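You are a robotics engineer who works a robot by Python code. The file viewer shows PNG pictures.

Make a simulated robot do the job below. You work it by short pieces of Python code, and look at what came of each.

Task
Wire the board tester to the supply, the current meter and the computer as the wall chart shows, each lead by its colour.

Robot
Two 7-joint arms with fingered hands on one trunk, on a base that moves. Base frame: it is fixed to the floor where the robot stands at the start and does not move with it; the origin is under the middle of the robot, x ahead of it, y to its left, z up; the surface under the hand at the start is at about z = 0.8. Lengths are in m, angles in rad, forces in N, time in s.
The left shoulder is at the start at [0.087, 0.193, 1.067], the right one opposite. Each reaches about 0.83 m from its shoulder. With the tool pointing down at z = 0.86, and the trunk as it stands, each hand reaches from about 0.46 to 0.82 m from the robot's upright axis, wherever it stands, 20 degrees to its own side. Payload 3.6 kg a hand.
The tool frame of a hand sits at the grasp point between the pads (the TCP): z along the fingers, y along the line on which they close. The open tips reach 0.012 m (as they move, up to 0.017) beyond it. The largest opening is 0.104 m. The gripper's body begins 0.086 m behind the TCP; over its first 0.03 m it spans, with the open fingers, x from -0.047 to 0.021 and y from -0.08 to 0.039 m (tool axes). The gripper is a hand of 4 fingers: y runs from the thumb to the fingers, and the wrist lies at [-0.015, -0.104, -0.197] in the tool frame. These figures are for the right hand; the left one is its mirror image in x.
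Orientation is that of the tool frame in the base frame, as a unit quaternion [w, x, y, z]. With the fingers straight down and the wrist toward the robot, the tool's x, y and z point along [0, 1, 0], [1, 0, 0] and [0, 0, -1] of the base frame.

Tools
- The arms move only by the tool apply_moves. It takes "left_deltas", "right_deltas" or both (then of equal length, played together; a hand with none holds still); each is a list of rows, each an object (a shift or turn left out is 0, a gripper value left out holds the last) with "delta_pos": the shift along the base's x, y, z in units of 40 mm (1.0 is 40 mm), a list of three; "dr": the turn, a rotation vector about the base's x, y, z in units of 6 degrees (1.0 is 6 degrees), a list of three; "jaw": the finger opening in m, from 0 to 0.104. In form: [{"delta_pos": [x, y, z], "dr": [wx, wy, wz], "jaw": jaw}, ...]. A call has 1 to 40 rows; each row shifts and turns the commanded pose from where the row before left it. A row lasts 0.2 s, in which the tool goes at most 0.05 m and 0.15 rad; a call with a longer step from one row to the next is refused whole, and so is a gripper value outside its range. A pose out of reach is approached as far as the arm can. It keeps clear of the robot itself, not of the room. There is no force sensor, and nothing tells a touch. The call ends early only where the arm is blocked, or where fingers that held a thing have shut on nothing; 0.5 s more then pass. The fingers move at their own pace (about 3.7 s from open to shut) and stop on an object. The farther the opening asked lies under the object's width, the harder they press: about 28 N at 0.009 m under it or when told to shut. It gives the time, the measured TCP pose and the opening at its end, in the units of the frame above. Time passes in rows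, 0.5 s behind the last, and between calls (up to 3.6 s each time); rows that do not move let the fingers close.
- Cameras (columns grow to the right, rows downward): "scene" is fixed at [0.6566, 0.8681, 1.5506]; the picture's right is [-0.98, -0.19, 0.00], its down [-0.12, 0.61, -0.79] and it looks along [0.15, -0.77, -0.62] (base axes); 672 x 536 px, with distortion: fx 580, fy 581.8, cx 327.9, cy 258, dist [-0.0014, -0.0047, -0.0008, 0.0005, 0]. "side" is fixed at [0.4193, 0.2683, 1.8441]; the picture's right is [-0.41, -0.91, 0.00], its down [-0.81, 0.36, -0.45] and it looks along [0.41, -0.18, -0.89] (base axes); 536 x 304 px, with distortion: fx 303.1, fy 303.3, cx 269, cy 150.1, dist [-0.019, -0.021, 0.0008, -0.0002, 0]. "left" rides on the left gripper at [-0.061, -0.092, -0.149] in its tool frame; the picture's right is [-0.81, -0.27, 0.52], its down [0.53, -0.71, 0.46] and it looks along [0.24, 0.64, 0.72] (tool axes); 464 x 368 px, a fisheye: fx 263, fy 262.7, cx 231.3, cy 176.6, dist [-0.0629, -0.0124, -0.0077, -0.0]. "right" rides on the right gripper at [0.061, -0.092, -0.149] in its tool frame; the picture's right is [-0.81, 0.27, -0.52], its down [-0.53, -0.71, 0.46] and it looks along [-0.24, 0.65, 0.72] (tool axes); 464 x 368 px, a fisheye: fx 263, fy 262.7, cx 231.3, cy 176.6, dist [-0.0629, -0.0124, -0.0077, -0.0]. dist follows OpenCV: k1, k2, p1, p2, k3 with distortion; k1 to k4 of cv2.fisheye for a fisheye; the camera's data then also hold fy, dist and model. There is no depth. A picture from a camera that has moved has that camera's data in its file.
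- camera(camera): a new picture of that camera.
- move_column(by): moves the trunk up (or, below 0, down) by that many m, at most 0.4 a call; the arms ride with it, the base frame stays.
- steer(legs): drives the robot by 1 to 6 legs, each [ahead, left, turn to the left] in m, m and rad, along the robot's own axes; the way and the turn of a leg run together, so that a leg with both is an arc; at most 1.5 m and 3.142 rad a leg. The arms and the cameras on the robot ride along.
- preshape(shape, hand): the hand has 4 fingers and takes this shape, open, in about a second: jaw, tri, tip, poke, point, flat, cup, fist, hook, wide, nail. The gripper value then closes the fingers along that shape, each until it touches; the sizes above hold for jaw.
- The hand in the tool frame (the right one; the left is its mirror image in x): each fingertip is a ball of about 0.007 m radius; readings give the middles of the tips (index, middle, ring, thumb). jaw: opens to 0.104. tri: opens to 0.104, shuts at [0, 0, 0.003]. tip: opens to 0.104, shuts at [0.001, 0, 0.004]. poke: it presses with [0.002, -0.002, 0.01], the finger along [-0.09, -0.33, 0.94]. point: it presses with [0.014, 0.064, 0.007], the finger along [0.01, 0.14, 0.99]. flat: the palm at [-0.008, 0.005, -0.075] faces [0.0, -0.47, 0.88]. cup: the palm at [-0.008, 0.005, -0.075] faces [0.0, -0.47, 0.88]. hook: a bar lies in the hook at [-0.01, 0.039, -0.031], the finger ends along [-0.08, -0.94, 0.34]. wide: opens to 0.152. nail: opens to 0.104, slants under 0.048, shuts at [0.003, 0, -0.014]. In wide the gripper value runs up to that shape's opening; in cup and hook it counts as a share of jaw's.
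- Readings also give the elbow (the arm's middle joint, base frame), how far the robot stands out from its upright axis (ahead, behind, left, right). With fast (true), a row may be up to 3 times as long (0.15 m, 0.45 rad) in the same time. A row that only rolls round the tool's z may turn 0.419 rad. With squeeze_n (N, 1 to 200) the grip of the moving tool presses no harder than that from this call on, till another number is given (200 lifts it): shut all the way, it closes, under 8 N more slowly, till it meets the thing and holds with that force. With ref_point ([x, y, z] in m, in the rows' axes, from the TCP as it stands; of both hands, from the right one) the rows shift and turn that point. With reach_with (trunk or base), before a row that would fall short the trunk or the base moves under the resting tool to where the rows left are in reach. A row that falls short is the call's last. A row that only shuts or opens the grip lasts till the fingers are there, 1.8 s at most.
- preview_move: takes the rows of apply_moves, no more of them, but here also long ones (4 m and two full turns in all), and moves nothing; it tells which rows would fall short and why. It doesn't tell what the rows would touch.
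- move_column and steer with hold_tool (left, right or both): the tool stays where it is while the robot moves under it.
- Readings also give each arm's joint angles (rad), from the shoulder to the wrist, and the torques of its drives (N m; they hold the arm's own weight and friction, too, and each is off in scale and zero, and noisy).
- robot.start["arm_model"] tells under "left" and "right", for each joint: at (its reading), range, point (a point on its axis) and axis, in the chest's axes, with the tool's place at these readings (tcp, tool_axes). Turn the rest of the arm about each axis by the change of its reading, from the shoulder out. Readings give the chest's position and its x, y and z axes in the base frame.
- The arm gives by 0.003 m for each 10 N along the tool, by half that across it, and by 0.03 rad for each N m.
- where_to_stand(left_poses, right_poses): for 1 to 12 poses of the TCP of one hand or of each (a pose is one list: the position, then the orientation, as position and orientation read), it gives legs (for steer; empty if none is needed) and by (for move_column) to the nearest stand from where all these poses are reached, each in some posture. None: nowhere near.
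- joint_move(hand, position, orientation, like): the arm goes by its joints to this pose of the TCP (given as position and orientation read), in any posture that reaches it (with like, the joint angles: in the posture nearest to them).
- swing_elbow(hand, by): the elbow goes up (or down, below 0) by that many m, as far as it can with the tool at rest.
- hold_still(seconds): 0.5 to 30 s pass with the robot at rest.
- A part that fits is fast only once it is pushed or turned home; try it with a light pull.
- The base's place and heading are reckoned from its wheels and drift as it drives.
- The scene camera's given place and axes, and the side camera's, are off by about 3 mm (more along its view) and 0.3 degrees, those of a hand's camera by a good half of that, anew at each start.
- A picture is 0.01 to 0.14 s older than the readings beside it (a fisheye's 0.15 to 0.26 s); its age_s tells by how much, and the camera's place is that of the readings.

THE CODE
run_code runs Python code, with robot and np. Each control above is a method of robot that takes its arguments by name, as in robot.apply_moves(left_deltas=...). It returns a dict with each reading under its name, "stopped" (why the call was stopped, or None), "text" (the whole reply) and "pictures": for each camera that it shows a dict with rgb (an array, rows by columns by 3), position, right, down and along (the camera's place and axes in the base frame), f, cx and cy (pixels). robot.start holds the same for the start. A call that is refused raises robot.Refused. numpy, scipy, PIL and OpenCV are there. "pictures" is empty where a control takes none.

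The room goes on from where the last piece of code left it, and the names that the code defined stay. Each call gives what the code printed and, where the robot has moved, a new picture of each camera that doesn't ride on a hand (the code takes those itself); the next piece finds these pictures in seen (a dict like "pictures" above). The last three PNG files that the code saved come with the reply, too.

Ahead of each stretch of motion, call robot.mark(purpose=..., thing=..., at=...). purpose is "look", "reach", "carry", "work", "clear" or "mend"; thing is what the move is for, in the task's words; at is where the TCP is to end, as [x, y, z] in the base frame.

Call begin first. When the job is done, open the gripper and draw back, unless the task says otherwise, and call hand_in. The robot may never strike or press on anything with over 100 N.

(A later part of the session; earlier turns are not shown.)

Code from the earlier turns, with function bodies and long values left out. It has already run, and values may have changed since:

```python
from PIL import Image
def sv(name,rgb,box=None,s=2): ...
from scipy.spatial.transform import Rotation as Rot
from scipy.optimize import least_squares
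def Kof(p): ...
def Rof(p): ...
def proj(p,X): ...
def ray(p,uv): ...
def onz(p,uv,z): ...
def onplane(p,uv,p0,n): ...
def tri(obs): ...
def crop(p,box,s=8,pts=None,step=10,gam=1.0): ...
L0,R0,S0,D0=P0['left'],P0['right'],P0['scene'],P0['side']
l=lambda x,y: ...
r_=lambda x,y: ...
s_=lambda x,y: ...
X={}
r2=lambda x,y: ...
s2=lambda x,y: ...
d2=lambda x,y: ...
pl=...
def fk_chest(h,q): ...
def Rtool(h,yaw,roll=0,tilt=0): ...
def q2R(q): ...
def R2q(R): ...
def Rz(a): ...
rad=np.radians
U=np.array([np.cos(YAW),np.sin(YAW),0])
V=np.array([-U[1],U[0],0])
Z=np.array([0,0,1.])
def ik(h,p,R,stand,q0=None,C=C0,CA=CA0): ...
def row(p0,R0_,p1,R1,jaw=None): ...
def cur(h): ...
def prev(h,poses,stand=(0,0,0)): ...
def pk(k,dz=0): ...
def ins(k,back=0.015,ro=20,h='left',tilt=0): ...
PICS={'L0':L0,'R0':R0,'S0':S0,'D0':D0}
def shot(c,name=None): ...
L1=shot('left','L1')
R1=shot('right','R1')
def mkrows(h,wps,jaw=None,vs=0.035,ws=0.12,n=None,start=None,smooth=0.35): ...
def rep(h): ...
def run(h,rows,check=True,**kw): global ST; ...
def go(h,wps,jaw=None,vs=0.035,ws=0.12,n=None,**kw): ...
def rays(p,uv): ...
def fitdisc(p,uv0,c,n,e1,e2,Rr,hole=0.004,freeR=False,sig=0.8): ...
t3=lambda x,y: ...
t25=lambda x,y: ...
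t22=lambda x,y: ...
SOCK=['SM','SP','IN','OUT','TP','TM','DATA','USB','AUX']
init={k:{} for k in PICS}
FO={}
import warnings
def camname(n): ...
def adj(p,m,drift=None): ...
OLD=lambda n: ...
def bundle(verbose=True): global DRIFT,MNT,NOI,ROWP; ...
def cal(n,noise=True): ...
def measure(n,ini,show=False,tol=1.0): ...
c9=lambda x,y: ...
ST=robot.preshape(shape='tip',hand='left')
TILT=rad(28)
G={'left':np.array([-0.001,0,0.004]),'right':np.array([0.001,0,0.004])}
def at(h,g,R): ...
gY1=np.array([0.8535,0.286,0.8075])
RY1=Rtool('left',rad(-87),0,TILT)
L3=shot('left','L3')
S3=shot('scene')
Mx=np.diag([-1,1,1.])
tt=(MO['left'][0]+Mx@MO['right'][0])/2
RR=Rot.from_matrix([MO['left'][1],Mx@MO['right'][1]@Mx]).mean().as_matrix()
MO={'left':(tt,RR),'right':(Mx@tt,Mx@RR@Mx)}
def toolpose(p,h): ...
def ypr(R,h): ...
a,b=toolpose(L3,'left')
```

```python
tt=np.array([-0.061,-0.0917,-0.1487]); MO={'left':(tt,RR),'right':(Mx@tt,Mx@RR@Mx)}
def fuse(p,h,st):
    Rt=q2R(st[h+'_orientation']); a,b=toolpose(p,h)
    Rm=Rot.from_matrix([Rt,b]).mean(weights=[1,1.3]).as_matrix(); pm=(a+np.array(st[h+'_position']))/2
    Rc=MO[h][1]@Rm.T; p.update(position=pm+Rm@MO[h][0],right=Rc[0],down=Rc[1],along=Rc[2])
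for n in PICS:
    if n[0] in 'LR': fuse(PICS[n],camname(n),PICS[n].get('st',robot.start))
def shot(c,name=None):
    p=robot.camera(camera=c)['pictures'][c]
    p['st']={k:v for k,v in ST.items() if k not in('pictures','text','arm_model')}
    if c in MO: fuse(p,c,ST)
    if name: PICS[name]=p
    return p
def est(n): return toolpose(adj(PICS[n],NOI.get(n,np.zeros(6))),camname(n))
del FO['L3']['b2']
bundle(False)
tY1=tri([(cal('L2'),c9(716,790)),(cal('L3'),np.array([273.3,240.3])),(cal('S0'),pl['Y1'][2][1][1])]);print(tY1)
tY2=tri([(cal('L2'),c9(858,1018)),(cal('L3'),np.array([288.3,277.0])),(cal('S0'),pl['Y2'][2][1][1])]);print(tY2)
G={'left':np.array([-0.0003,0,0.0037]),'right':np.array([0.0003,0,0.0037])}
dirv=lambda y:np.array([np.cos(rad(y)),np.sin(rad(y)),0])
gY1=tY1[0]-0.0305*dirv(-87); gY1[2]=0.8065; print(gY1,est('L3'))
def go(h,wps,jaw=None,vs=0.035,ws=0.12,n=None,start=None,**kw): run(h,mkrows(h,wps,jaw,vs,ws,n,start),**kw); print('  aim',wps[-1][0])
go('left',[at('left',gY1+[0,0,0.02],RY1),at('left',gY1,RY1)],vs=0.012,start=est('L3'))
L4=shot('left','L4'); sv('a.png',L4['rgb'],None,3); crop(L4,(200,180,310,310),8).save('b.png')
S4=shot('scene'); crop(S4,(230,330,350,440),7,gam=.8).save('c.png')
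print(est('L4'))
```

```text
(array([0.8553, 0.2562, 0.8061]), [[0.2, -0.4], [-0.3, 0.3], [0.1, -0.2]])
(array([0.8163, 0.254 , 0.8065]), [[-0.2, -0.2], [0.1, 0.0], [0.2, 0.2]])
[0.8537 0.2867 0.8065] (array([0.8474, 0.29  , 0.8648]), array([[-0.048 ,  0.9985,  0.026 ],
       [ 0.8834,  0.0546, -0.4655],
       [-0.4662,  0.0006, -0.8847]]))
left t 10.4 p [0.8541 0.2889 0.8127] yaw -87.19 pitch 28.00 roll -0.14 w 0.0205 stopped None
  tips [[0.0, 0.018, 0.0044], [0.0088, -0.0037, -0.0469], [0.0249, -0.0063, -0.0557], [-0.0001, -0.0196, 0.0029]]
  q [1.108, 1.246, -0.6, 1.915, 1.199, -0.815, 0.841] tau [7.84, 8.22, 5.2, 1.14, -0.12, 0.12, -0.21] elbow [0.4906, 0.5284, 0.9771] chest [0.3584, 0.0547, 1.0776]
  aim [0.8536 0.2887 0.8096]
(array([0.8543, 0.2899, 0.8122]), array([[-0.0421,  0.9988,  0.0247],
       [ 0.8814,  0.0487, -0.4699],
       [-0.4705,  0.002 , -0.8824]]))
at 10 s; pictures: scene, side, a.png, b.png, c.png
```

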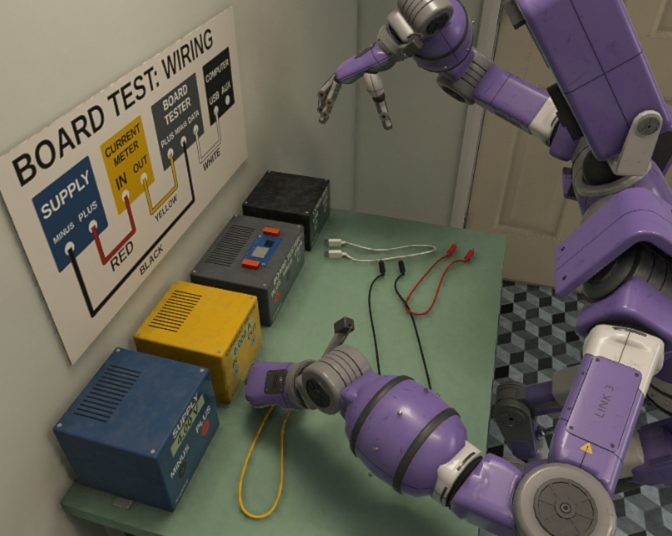

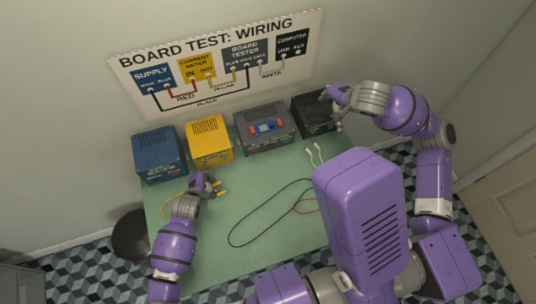

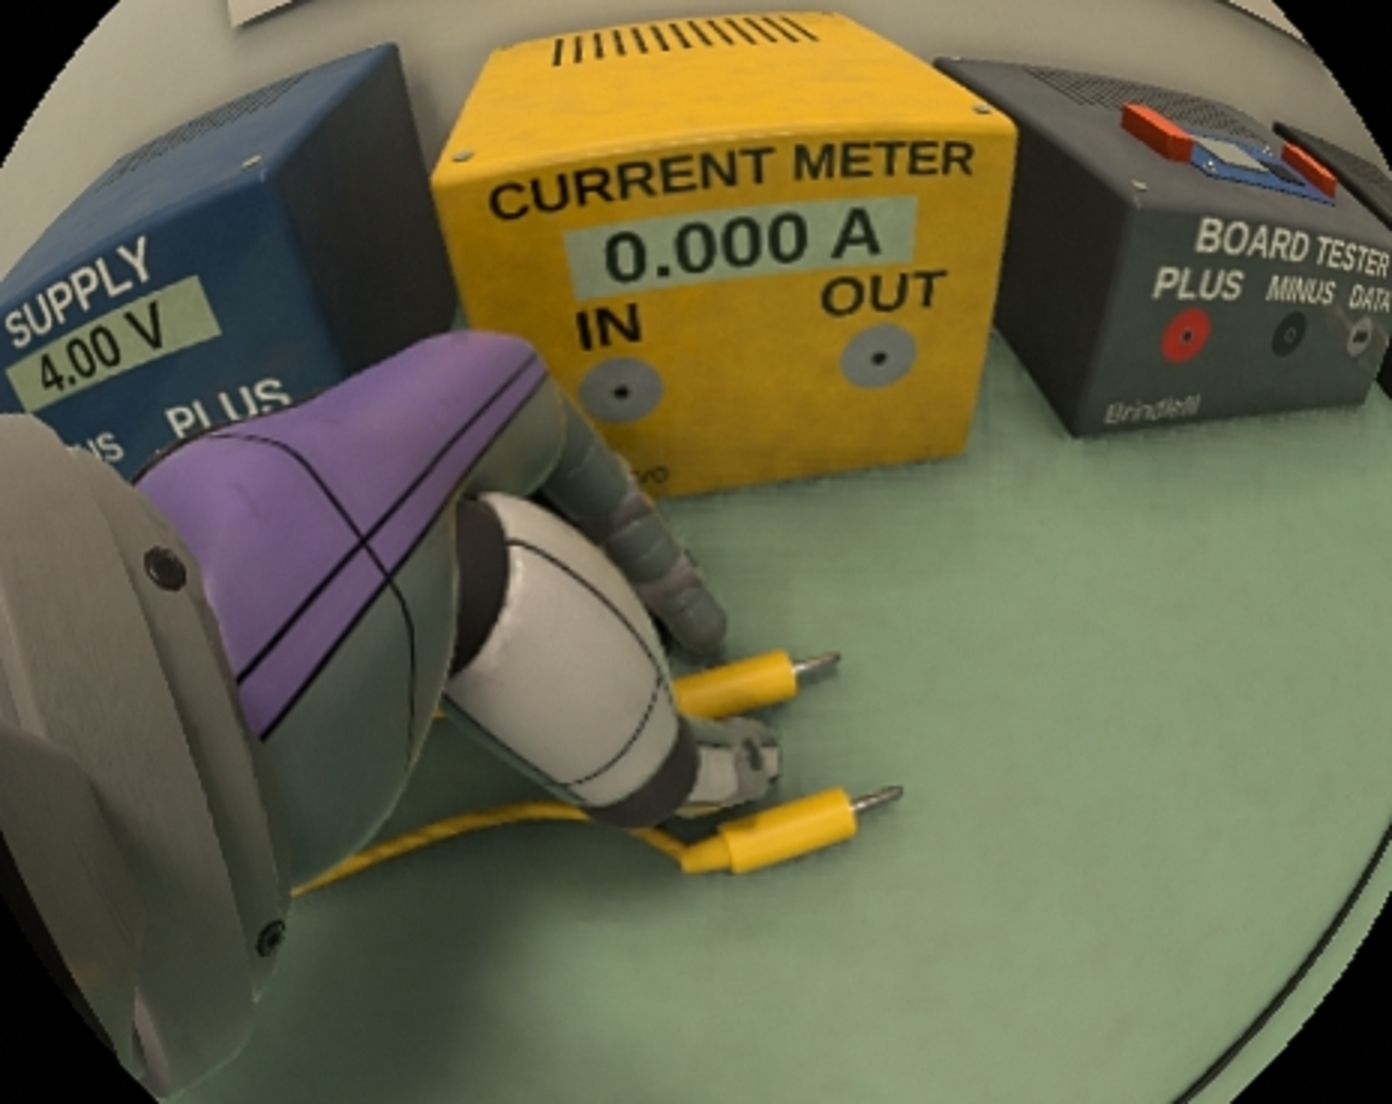

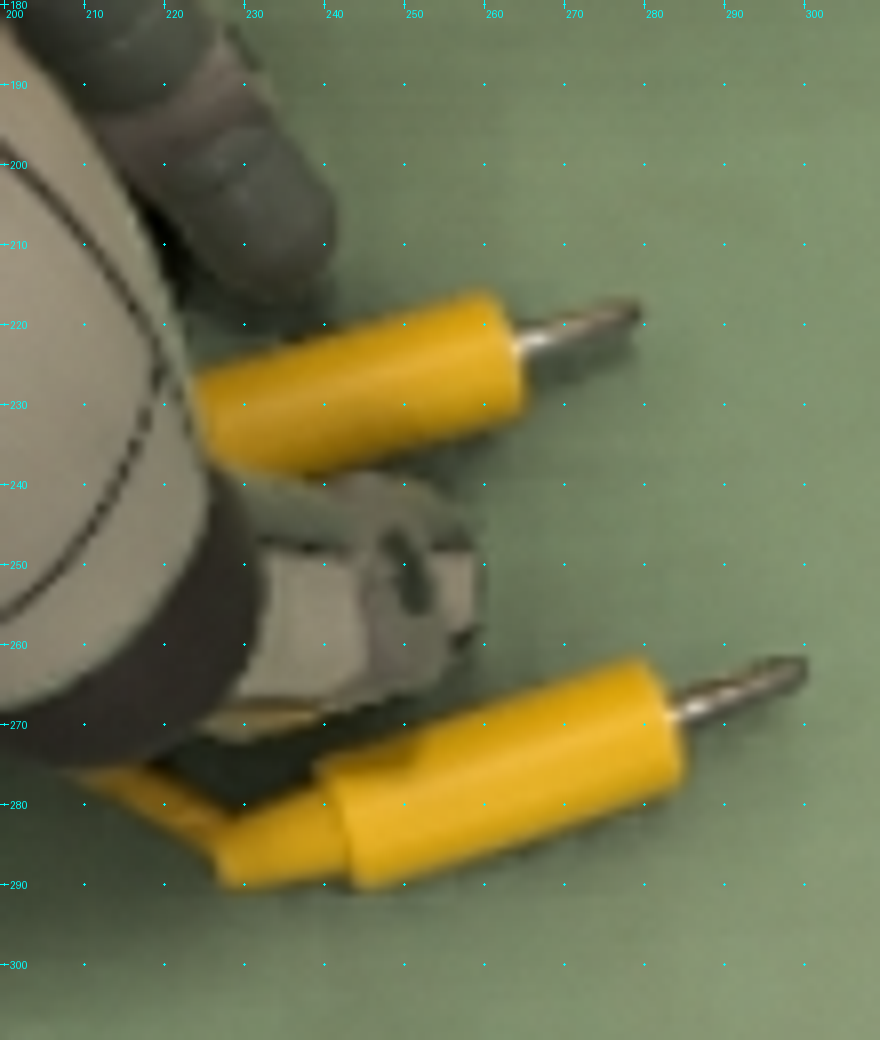

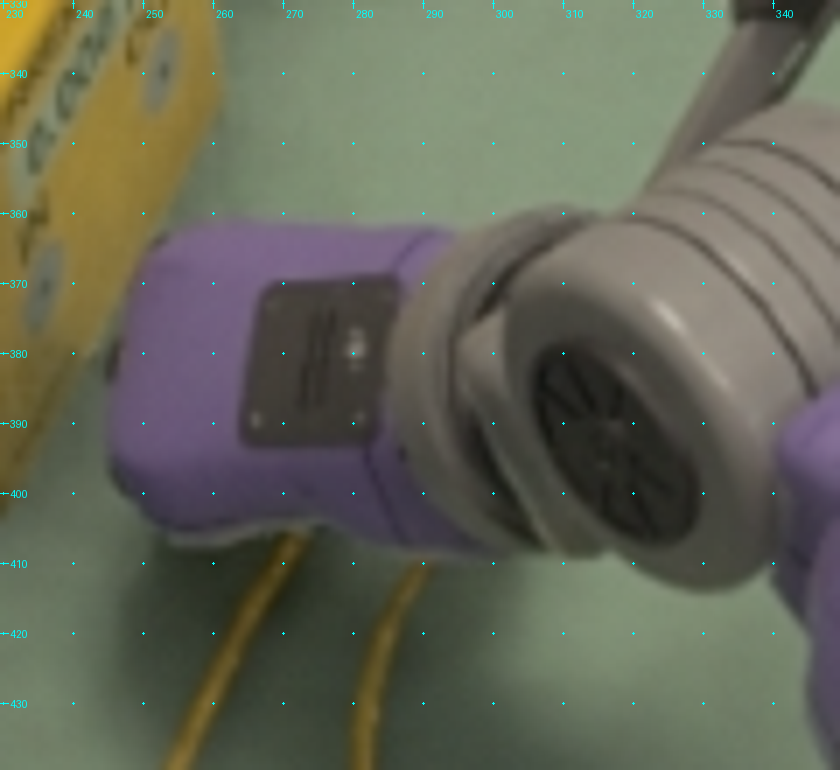

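```python
run('left',[{'jaw':0.0}],check=False,squeeze_n=20)
L5=shot('left','L5'); crop(L5,(200,180,310,310),8).save('a.png')
measure('L4',{'IN':t3(620,389),'OUT':t3(878,356),'TP':t3(1186,335),'TM':t3(1289,334),'DATA':t3(1360,337),'t_scr1':t3(1139,186),'m_scr':t3(981,109),'m_scr2':t3(462,156),'s_scr':t3(251,162)})
for k,v in {'pY1':{'L2':c9(716,790),'L3':[273.3,240.3],'L4':[279.8,218.0],'S0':pl['Y1'][2][1][1]},'pY2':{'L2':c9(858,1018),'L3':[288.3,277.0],'L4':[300.5,263.0],'S0':pl['Y2'][2][1][1]}}.items():
    X[k]=(tY1 if k=='pY1' else tY2)[0]
    for n,u in v.items(): FO[n][k]=np.array(u)
bundle(); print(X['pY1'],X['pY2'],est('L4')[0])
crop(L4,(270,90,464,135),7,gam=.7).save('b.png')
```

```text
left t 11.9 p [0.8544 0.2884 0.813 ] yaw -87.30 pitch 28.10 roll -0.24 w 0.0015 stopped None
  tips [[0.0005, 0.0063, 0.0041], [0.0087, -0.0029, -0.0522], [0.0253, -0.0059, -0.0597], [-0.0017, -0.0128, 0.003]]
  q [1.108, 1.244, -0.6, 1.916, 1.199, -0.815, 0.841] tau [7.13, 9.49, 5.19, 1.35, -0.33, 0.0, -0.19] elbow [0.4906, 0.5284, 0.9771] chest [0.3585, 0.0546, 1.0775]
left [-0.27  0.36  0.89 -1.21  1.82  0.32] [0.98 1.01 1.23 1.65 1.49 1.52]
right [-0.37 -0.66 -1.7   1.42 -0.35  0.19] [1.06 1.11 1.27 1.93 1.98 1.62]
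scene [ 0.33 -2.59  4.17 -0.7   0.17  1.61] [2.27 2.02 2.45 2.09 2.55 2.82]
side [-0.15  0.54  2.04 -4.29  1.34 -1.47] [2.72 2.71 2.52 2.84 2.8  2.9 ]
drift [ 6.0915 -1.4713  1.2547] row [3.0704 5.4373 2.2012]
L0 [ 0.16  0.1  -0.04 -0.43  0.58  0.07] rms 0.09 {}
R0 [-0.01 -0.29 -0.02  0.76  0.09  0.48] rms 0.13 {}
S0 [ 0.01 -0.07  0.07 -0.03  0.01  0.06] rms 0.1 {}
D0 [-0.    0.02  0.03 -0.17  0.05 -0.06] rms 0.17 {}
L1 [-0.28  0.03 -0.74  0.26  0.64 -0.41] rms 0.1 {}
R1 [-0.03  0.22 -0.09 -0.53 -0.15 -0.45] rms 0.13 {}
L2 [ 0.1  -0.13  0.52 -0.01 -0.54  0.27] rms 0.13 {}
L3 [ 0.04  0.39  0.2  -0.85 -0.56  0.71] rms 0.09 {}
L4 [-0.06 -0.35  0.12  0.83  0.17 -0.6 ] rms 0.1 {}
SM [0.9408 0.4723 0.8444] u 0.8917 v 0.5595 [1.53 1.26 1.19]
SP [0.9345 0.4023 0.8441] u 0.8921 v 0.4893 [1.47 1.13 1.18]
IN [0.9243 0.2932 0.8441] u 0.8923 v 0.3797 [1.4  0.99 1.15]
OUT [0.9178 0.2237 0.8442] u 0.8924 v 0.3099 [1.38 0.93 1.15]
TP [0.9074 0.1115 0.8441] u 0.8927 v 0.1972 [1.37 0.88 1.15]
TM [0.9017 0.0501 0.8441] u 0.8928 v 0.1355 [1.38 0.9  1.16]
DATA [ 0.8961 -0.0116  0.8444] u 0.8931 v 0.0736 [1.41 0.94 1.16]
USB [ 0.886  -0.1234  0.8443] u 0.8937 v -0.0387 [1.48 1.12 1.19]
AUX [ 0.8795 -0.1934  0.8442] u 0.8939 v -0.1090 [1.53 1.3  1.19]
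[0.8551 0.2559 0.8058] [0.8161 0.2538 0.8062] [0.8548 0.2897 0.8124]
at 12 s; pictures: scene, side, a.png, b.png
```

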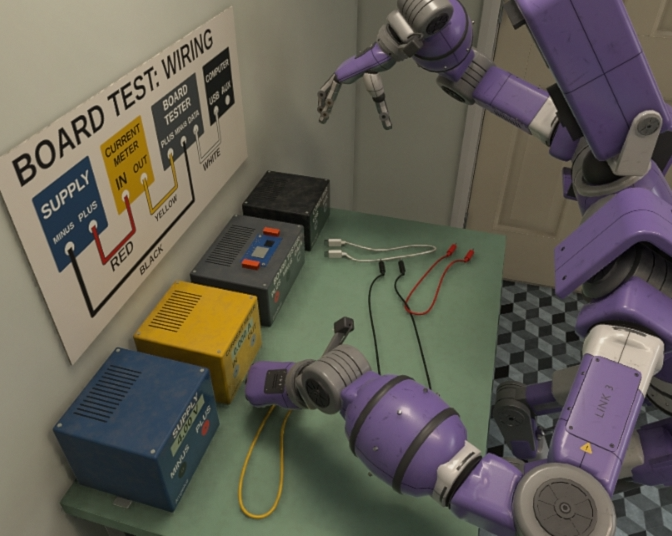

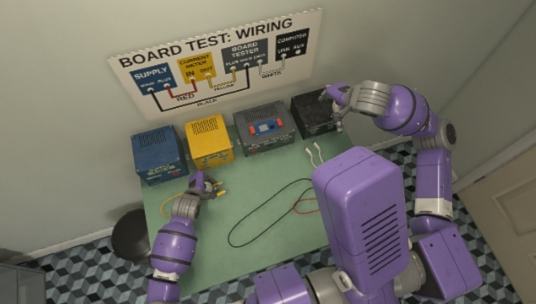

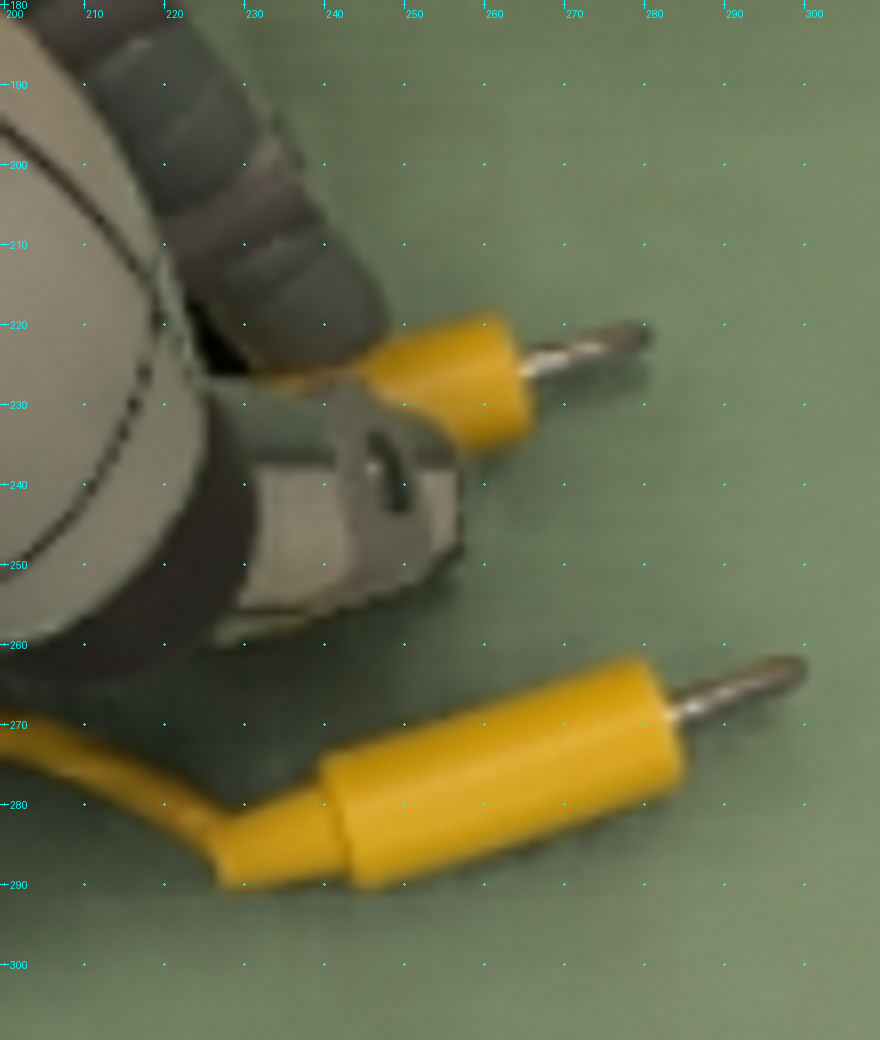

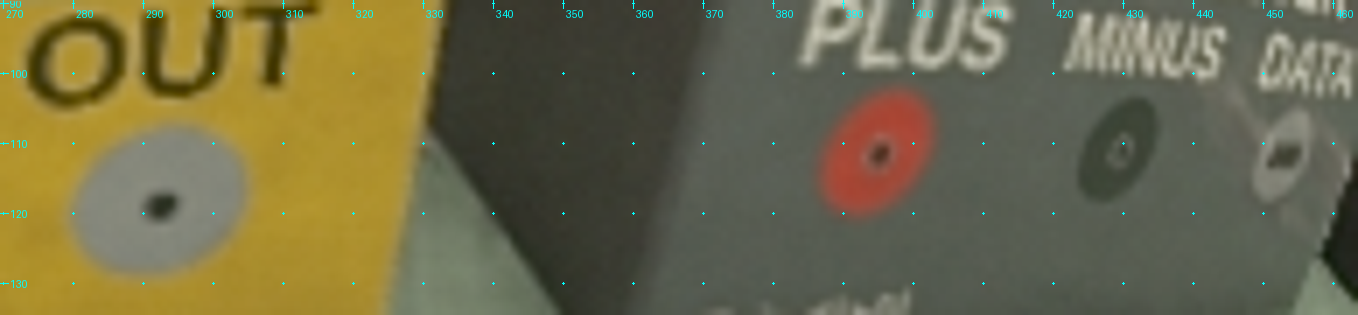

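```python
YAW=rad(-5.45)+ROWP[0]; U=np.array([np.cos(YAW),np.sin(YAW),0]); V=np.array([-U[1],U[0],0])
RI=Rtool('left',YAW,0,TILT)
robot.mark(purpose='carry',thing='yellow lead, first plug to current meter OUT',at=at('left',X['OUT']-0.035*U,RI)[0].tolist())
g0=gY1+[0,0,0.003]
go('left',[at('left',g0+[0,0,0.02],RY1),at('left',g0+[-0.005,-0.01,0.038],Rtool('left',rad(-75),0,TILT)),at('left',X['OUT']-0.066*U+[0,0,0.002],RI)],vs=0.009,ws=0.12)
L6=shot('left','L6'); sv('a.png',L6['rgb'],None,3); crop(L6,(210,170,350,270),9).save('b.png')
S6=shot('scene','S6'); crop(S6,(240,310,320,370),14,gam=.8).save('c.png')
R6=shot('right','R6')
```

```text
left t 15.6 p [0.8491 0.23   0.8459] yaw -5.23 pitch 27.95 roll 0.35 w 0.0001 stopped None
  tips [[-0.0028, 0.0017, 0.0043], [0.0076, -0.0029, -0.0537], [0.0245, -0.0071, -0.0623], [0.0014, -0.0092, 0.0028]]
  q [2.047, 0.742, -1.6, 2.037, 0.817, -2.011, 2.902] tau [13.55, 0.97, 6.81, 0.13, -0.51, -0.47, -0.12] elbow [0.6545, 0.4171, 1.0357] chest [0.359, 0.0547, 1.0776]
  aim [0.8501 0.23   0.8493]
at 17 s; pictures: scene, side, a.png, b.png, c.png
```

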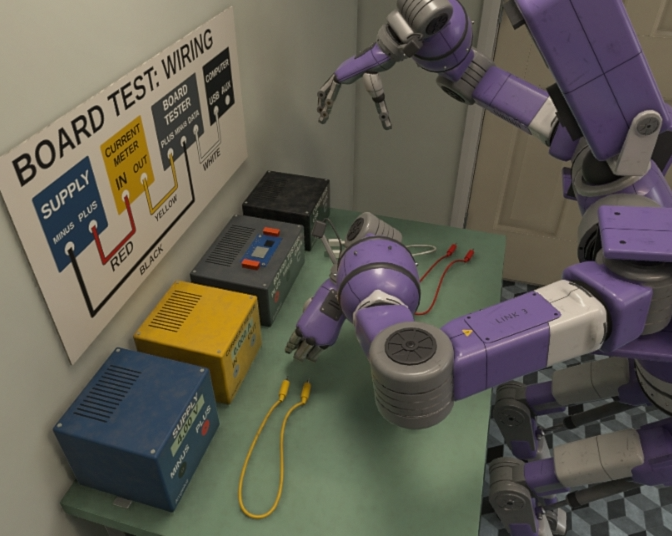

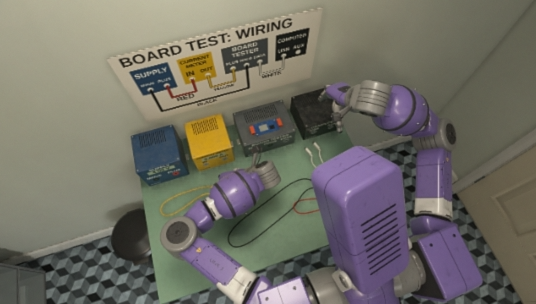

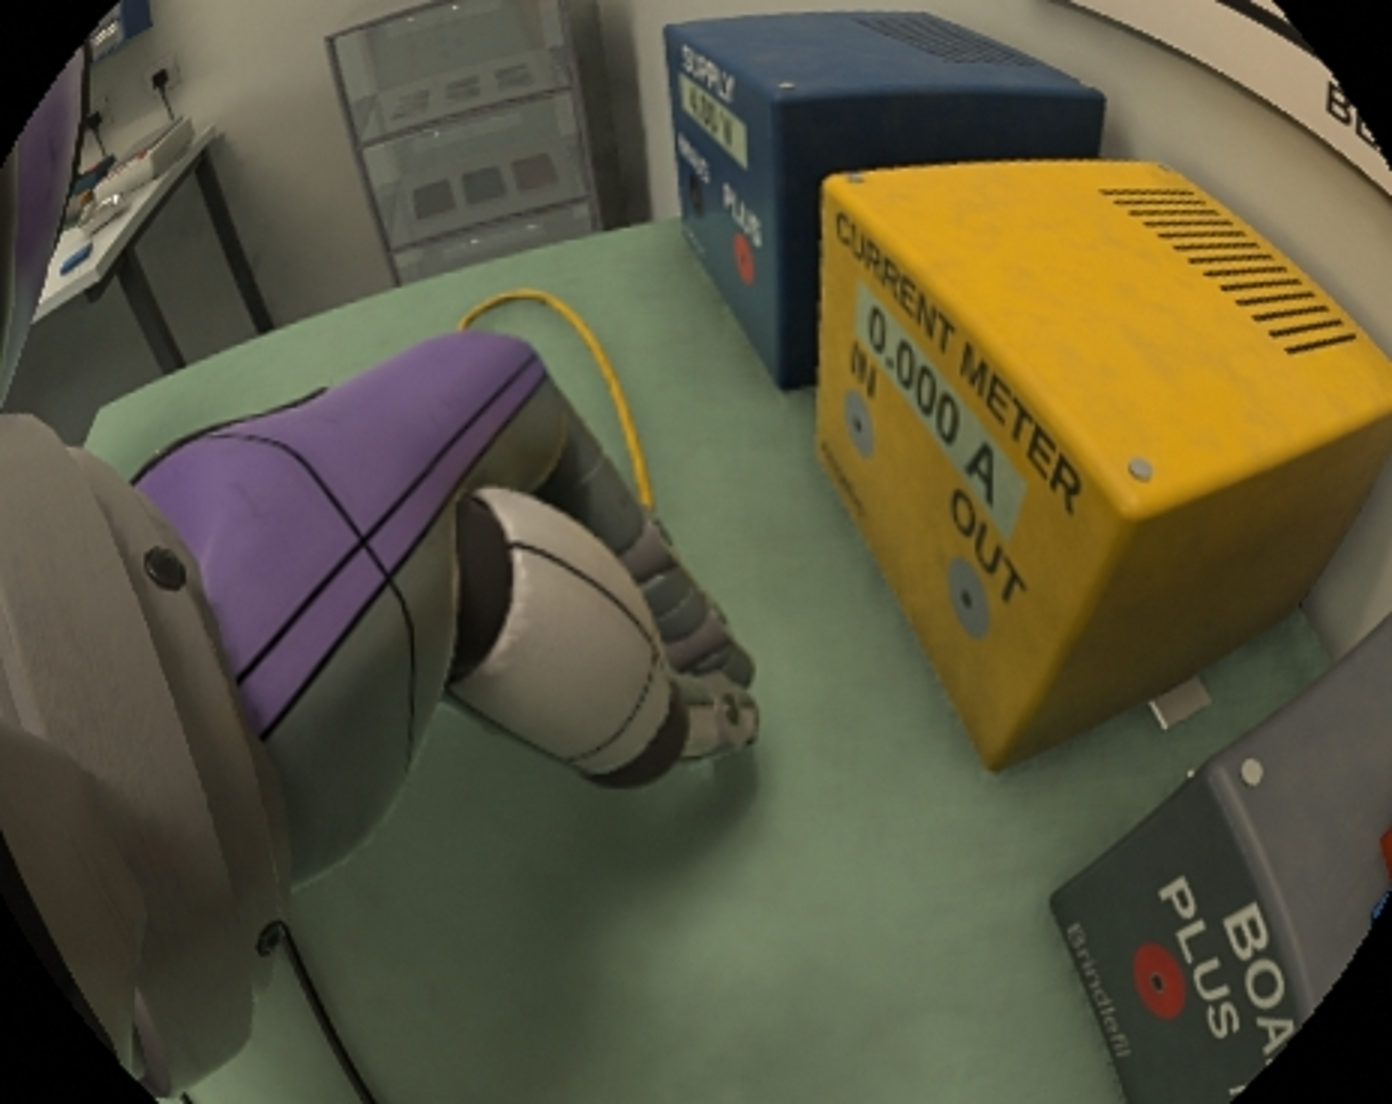

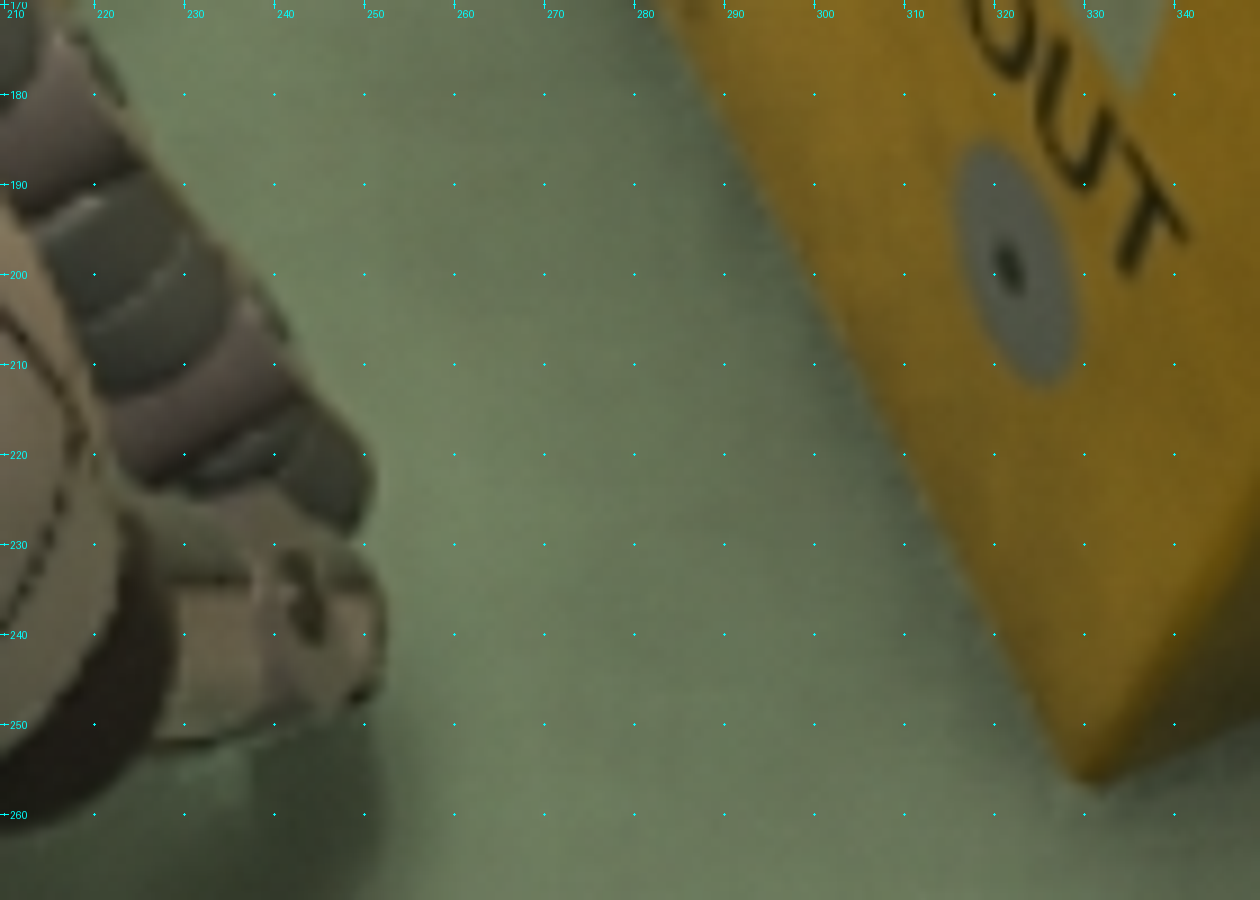

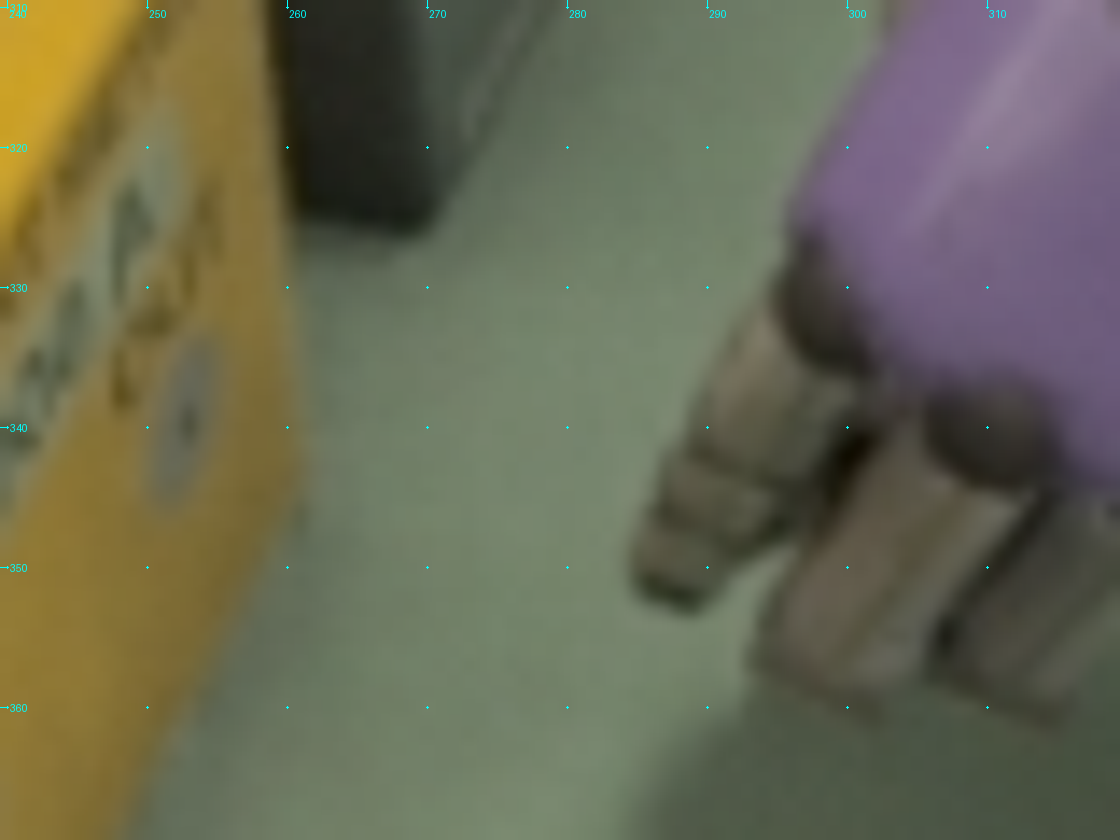

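```python
def side(ims):
    W=sum(i.width for i in ims); H=max(i.height for i in ims); o=Image.new('RGB',(W,H)); x=0
    for i in ims: o.paste(i,(x,0)); x+=i.width
    return o
side([crop(L1,(215,250,290,325),10,gam=.7),crop(R1,(180,250,255,325),10,gam=.7)]).save('a.png')
side([crop(S0,(490,230,570,320),8,gam=.7),crop(S0,(580,250,640,320),10,gam=.7)]).save('b.png')
sv('c.png',R6['rgb'],None,3)
```

```text
at 17 s; pictures: a.png, b.png, c.png
```

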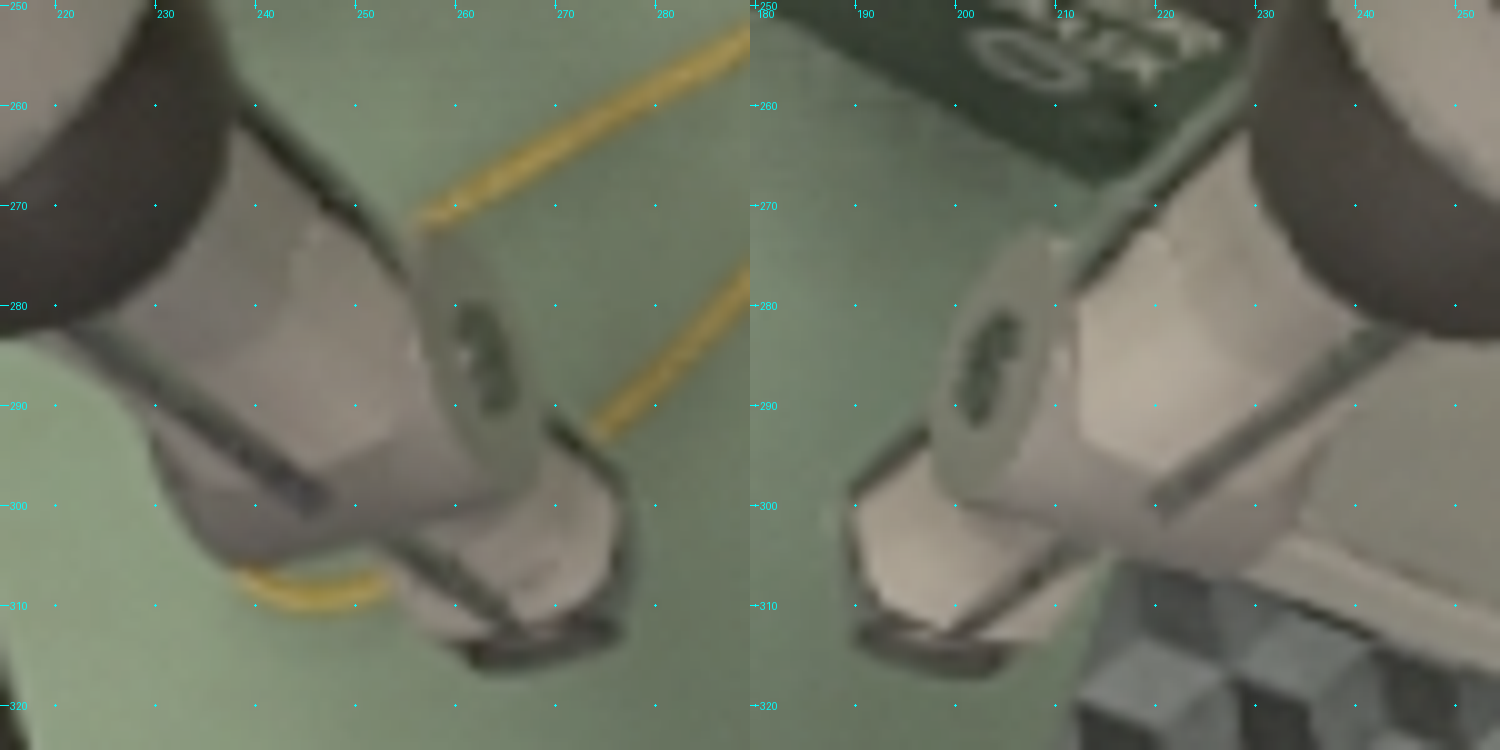

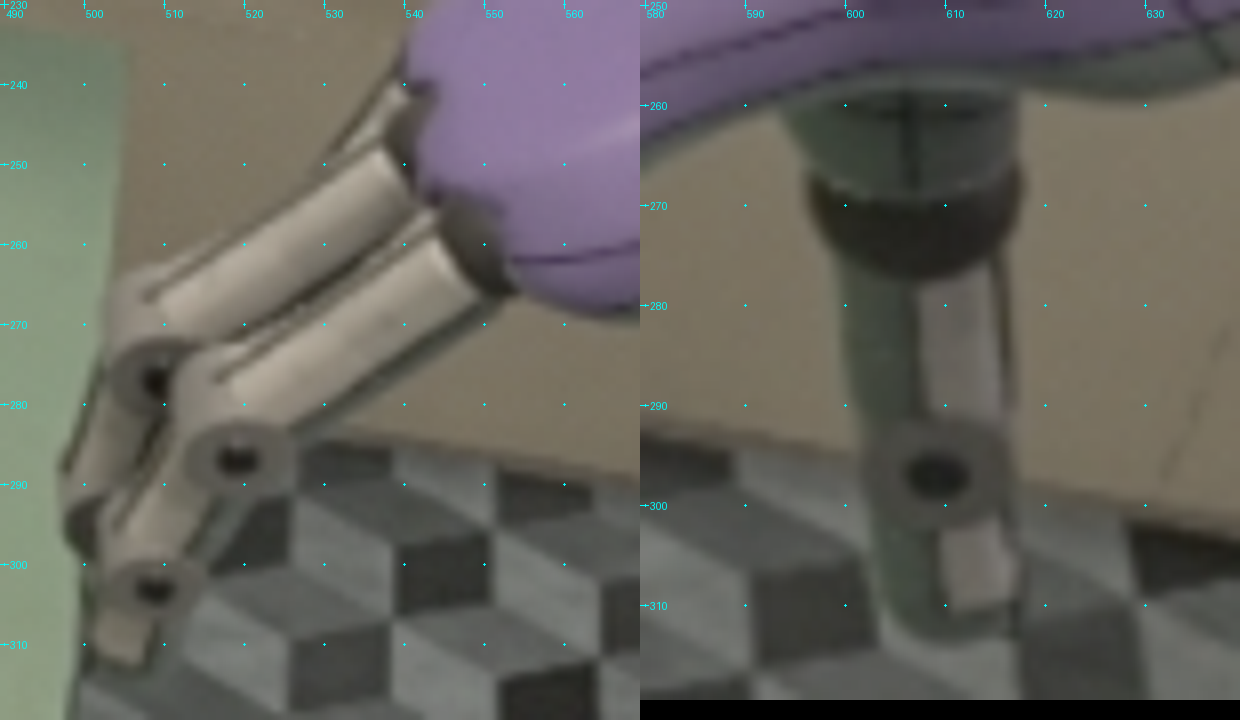

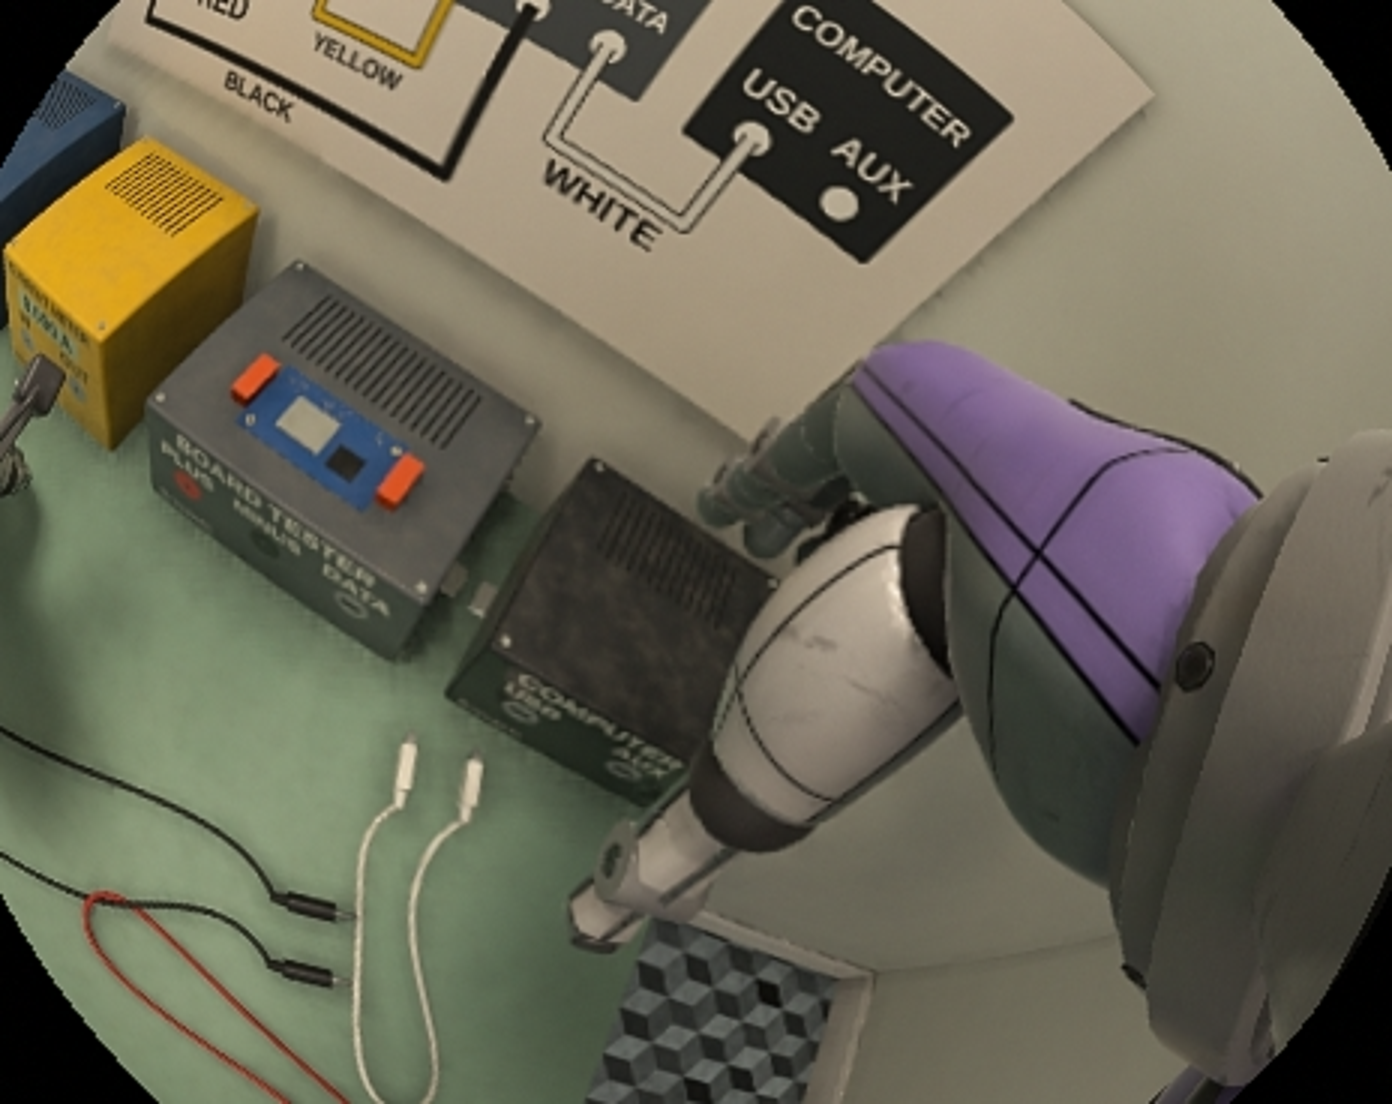

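```python
measure('L6',{'IN':t3(858,424),'OUT':t3(968,598),'TP':t3(1159,982),'SP':t3(743,258),'t_scr1':t3(1252,772),'m_scr':t3(1141,468),'m_scr2':t3(855,177),'s_scr':t3(787,85)})
bundle(); print(est('L6')[0],ypr(est('L6')[1],'left'))
def calS(p): return adj(p,MNT['scene']+NOI['S0'],DRIFT)
def calD(p): return adj(p,MNT['side']+NOI['D0'],DRIFT)
side([crop(S0,(268,368,318,412),14),crop(S6,(268,368,318,412),14)]).save('a.png')
```

```text
left [-0.79  0.18  1.59 -0.21  1.86  0.54] [0.53 0.69 0.84 1.25 1.36 1.49]
right [-0.38 -1.09 -1.46  1.7   0.27  0.53] [1.02 0.97 1.07 1.89 1.85 1.58]
scene [ 0.38 -2.45  3.79 -0.62 -0.83  2.99] [2.13 1.97 2.03 2.04 2.44 2.6 ]
side [-0.24  0.43  1.98 -3.6   1.03 -1.16] [2.72 2.71 2.44 2.74 2.73 2.88]
drift [ 5.9057 -1.3602  1.3207] row [-0.274   6.3827  2.0745]
L0 [ 0.18  0.13 -0.03 -0.56  0.66  0.02] rms 0.08 {}
R0 [-0.02 -0.28  0.02  0.66  0.17  0.5 ] rms 0.13 {}
S0 [ 0.01 -0.07  0.06 -0.02 -0.03  0.12] rms 0.1 {}
D0 [-0.01  0.01  0.03 -0.14  0.04 -0.05] rms 0.17 {}
L1 [-0.33  0.08 -0.82  0.18  0.61 -0.67] rms 0.1 {}
R1 [-0.02  0.15 -0.11 -0.38 -0.12 -0.41] rms 0.13 {}
L2 [ 0.13 -0.19  0.5   0.   -0.48 -0.  ] rms 0.13 {}
L3 [ 0.03  0.24  0.07 -0.67 -0.54  0.69] rms 0.09 {}
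L4 [-0.04 -0.53  0.02  0.98  0.06 -0.61] rms 0.12 {}
L6 [-0.06  0.3   0.34  0.03 -0.01  0.67] rms 0.17 {'m_scr2': [-0.01, 0.6]}
SM [0.9419 0.4726 0.8442] u 0.8945 v 0.5572 [0.71 0.75 1.13]
SP [0.9357 0.4026 0.844 ] u 0.8947 v 0.4869 [0.6  0.59 1.11]
IN [0.9254 0.2935 0.844 ] u 0.8945 v 0.3773 [0.53 0.47 1.09]
OUT [0.9189 0.2239 0.844 ] u 0.8944 v 0.3075 [0.51 0.44 1.08]
TP [0.9085 0.1117 0.844 ] u 0.8944 v 0.1947 [0.58 0.49 1.1 ]
TM [0.9027 0.0502 0.844 ] u 0.8942 v 0.1330 [0.64 0.57 1.1 ]
DATA [ 0.897  -0.0115  0.8443] u 0.8943 v 0.0710 [0.72 0.67 1.1 ]
USB [ 0.8869 -0.1234  0.8442] u 0.8945 v -0.0414 [0.89 0.91 1.13]
AUX [ 0.8804 -0.1935  0.8441] u 0.8945 v -0.1117 [1.   1.12 1.13]
[0.8497 0.23   0.8457] [-5.26 28.02  0.26]
at 17 s; pictures: a.png
```

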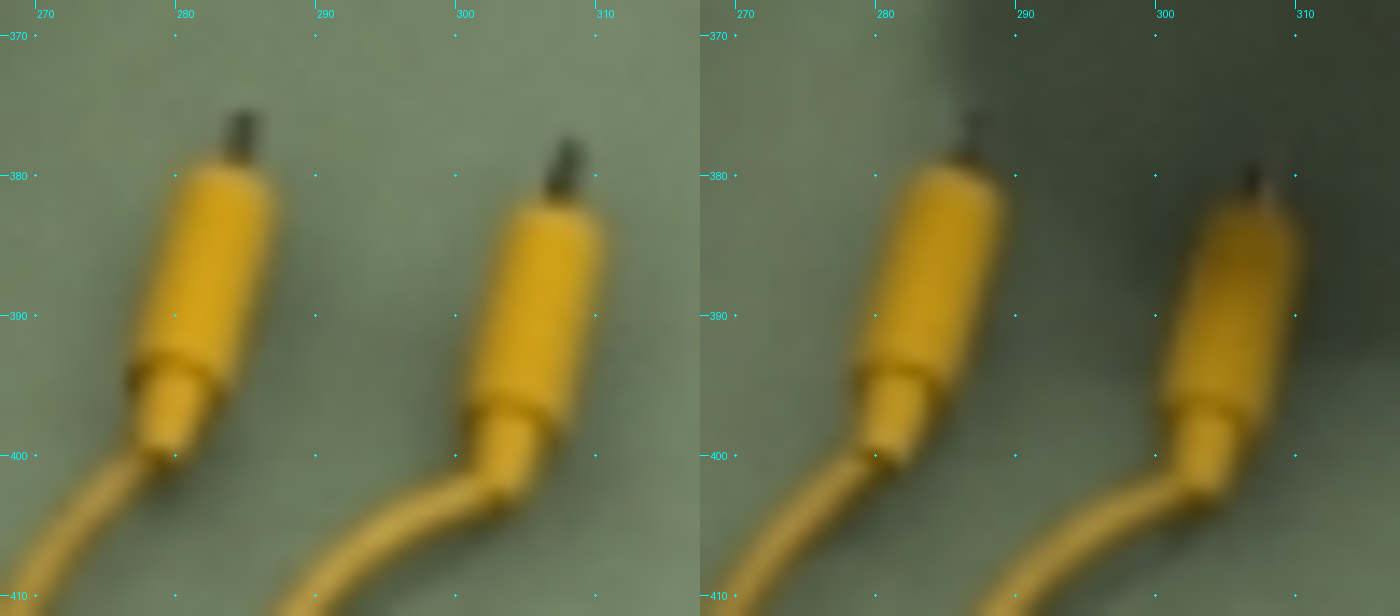

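```python
YAW=YAW+ROWP[0]; U=np.array([np.cos(YAW),np.sin(YAW),0]); V=np.array([-U[1],U[0],0])
AIM={'left':est('L6'),'right':est('R1')}
def go(h,wps,jaw=None,vs=0.035,ws=0.12,n=None,start=None,**kw):
    run(h,mkrows(h,wps,jaw,vs,ws,n,AIM[h] if start is None else start),**kw); AIM[h]=(np.array(wps[-1][0],float),wps[-1][1]); print('  aim',AIM[h][0],ypr(AIM[h][1],h))
robot.mark(purpose='mend',thing='yellow lead, first plug',at=[0.85,0.288,0.80])
ST=robot.preshape(shape='nail',hand='left'); rep('left')
TILT=rad(5)
RY1=Rtool('left',rad(-88),0,TILT)
go('left',[([0.835,0.286,0.85],RY1)],jaw=0.021,ws=0.13)
L7=shot('left','L7'); sv('a.png',L7['rgb'],None,3); crop(L7,(170,150,300,300),8,gam=.7).save('b.png')
S7=shot('scene','S7'); crop(S7,(250,300,350,410),10,gam=.7).save('c.png')
```

```text
left t 17.7 p [0.8491 0.2301 0.846 ] yaw -5.26 pitch 28.05 roll 0.22 w 0.0932 stopped None
  tips [[-0.002, 0.0552, 0.0038], [0.0082, -0.0035, -0.0489], [0.0256, -0.0071, -0.0548], [0.0001, -0.0594, 0.0022]]
  q [2.046, 0.742, -1.599, 2.037, 0.815, -2.012, 2.901] tau [14.18, 0.58, 6.43, 0.42, -0.64, -0.5, -0.08] elbow [0.6545, 0.4171, 1.0357] chest [0.3589, 0.0548, 1.0777]
left t 21.9 p [0.8352 0.288  0.8509] yaw -87.97 pitch 5.11 roll 0.01 w 0.021 stopped None
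  tips [[-0.0028, 0.0175, -0.0146], [0.0076, -0.0038, -0.0463], [0.0256, -0.0071, -0.0548], [-0.0024, -0.0179, -0.0152]]
  q [2.227, 1.279, -1.709, 2.107, 1.011, -1.077, 1.131] tau [10.33, -0.9, 7.35, -0.06, -0.57, 0.39, -0.03] elbow [0.5301, 0.5251, 1.0674] chest [0.3589, 0.0548, 1.0781]
  aim [0.835 0.286 0.85 ] [-88.   5.  -0.]
at 22 s; pictures: scene, side, a.png, b.png, c.png
```

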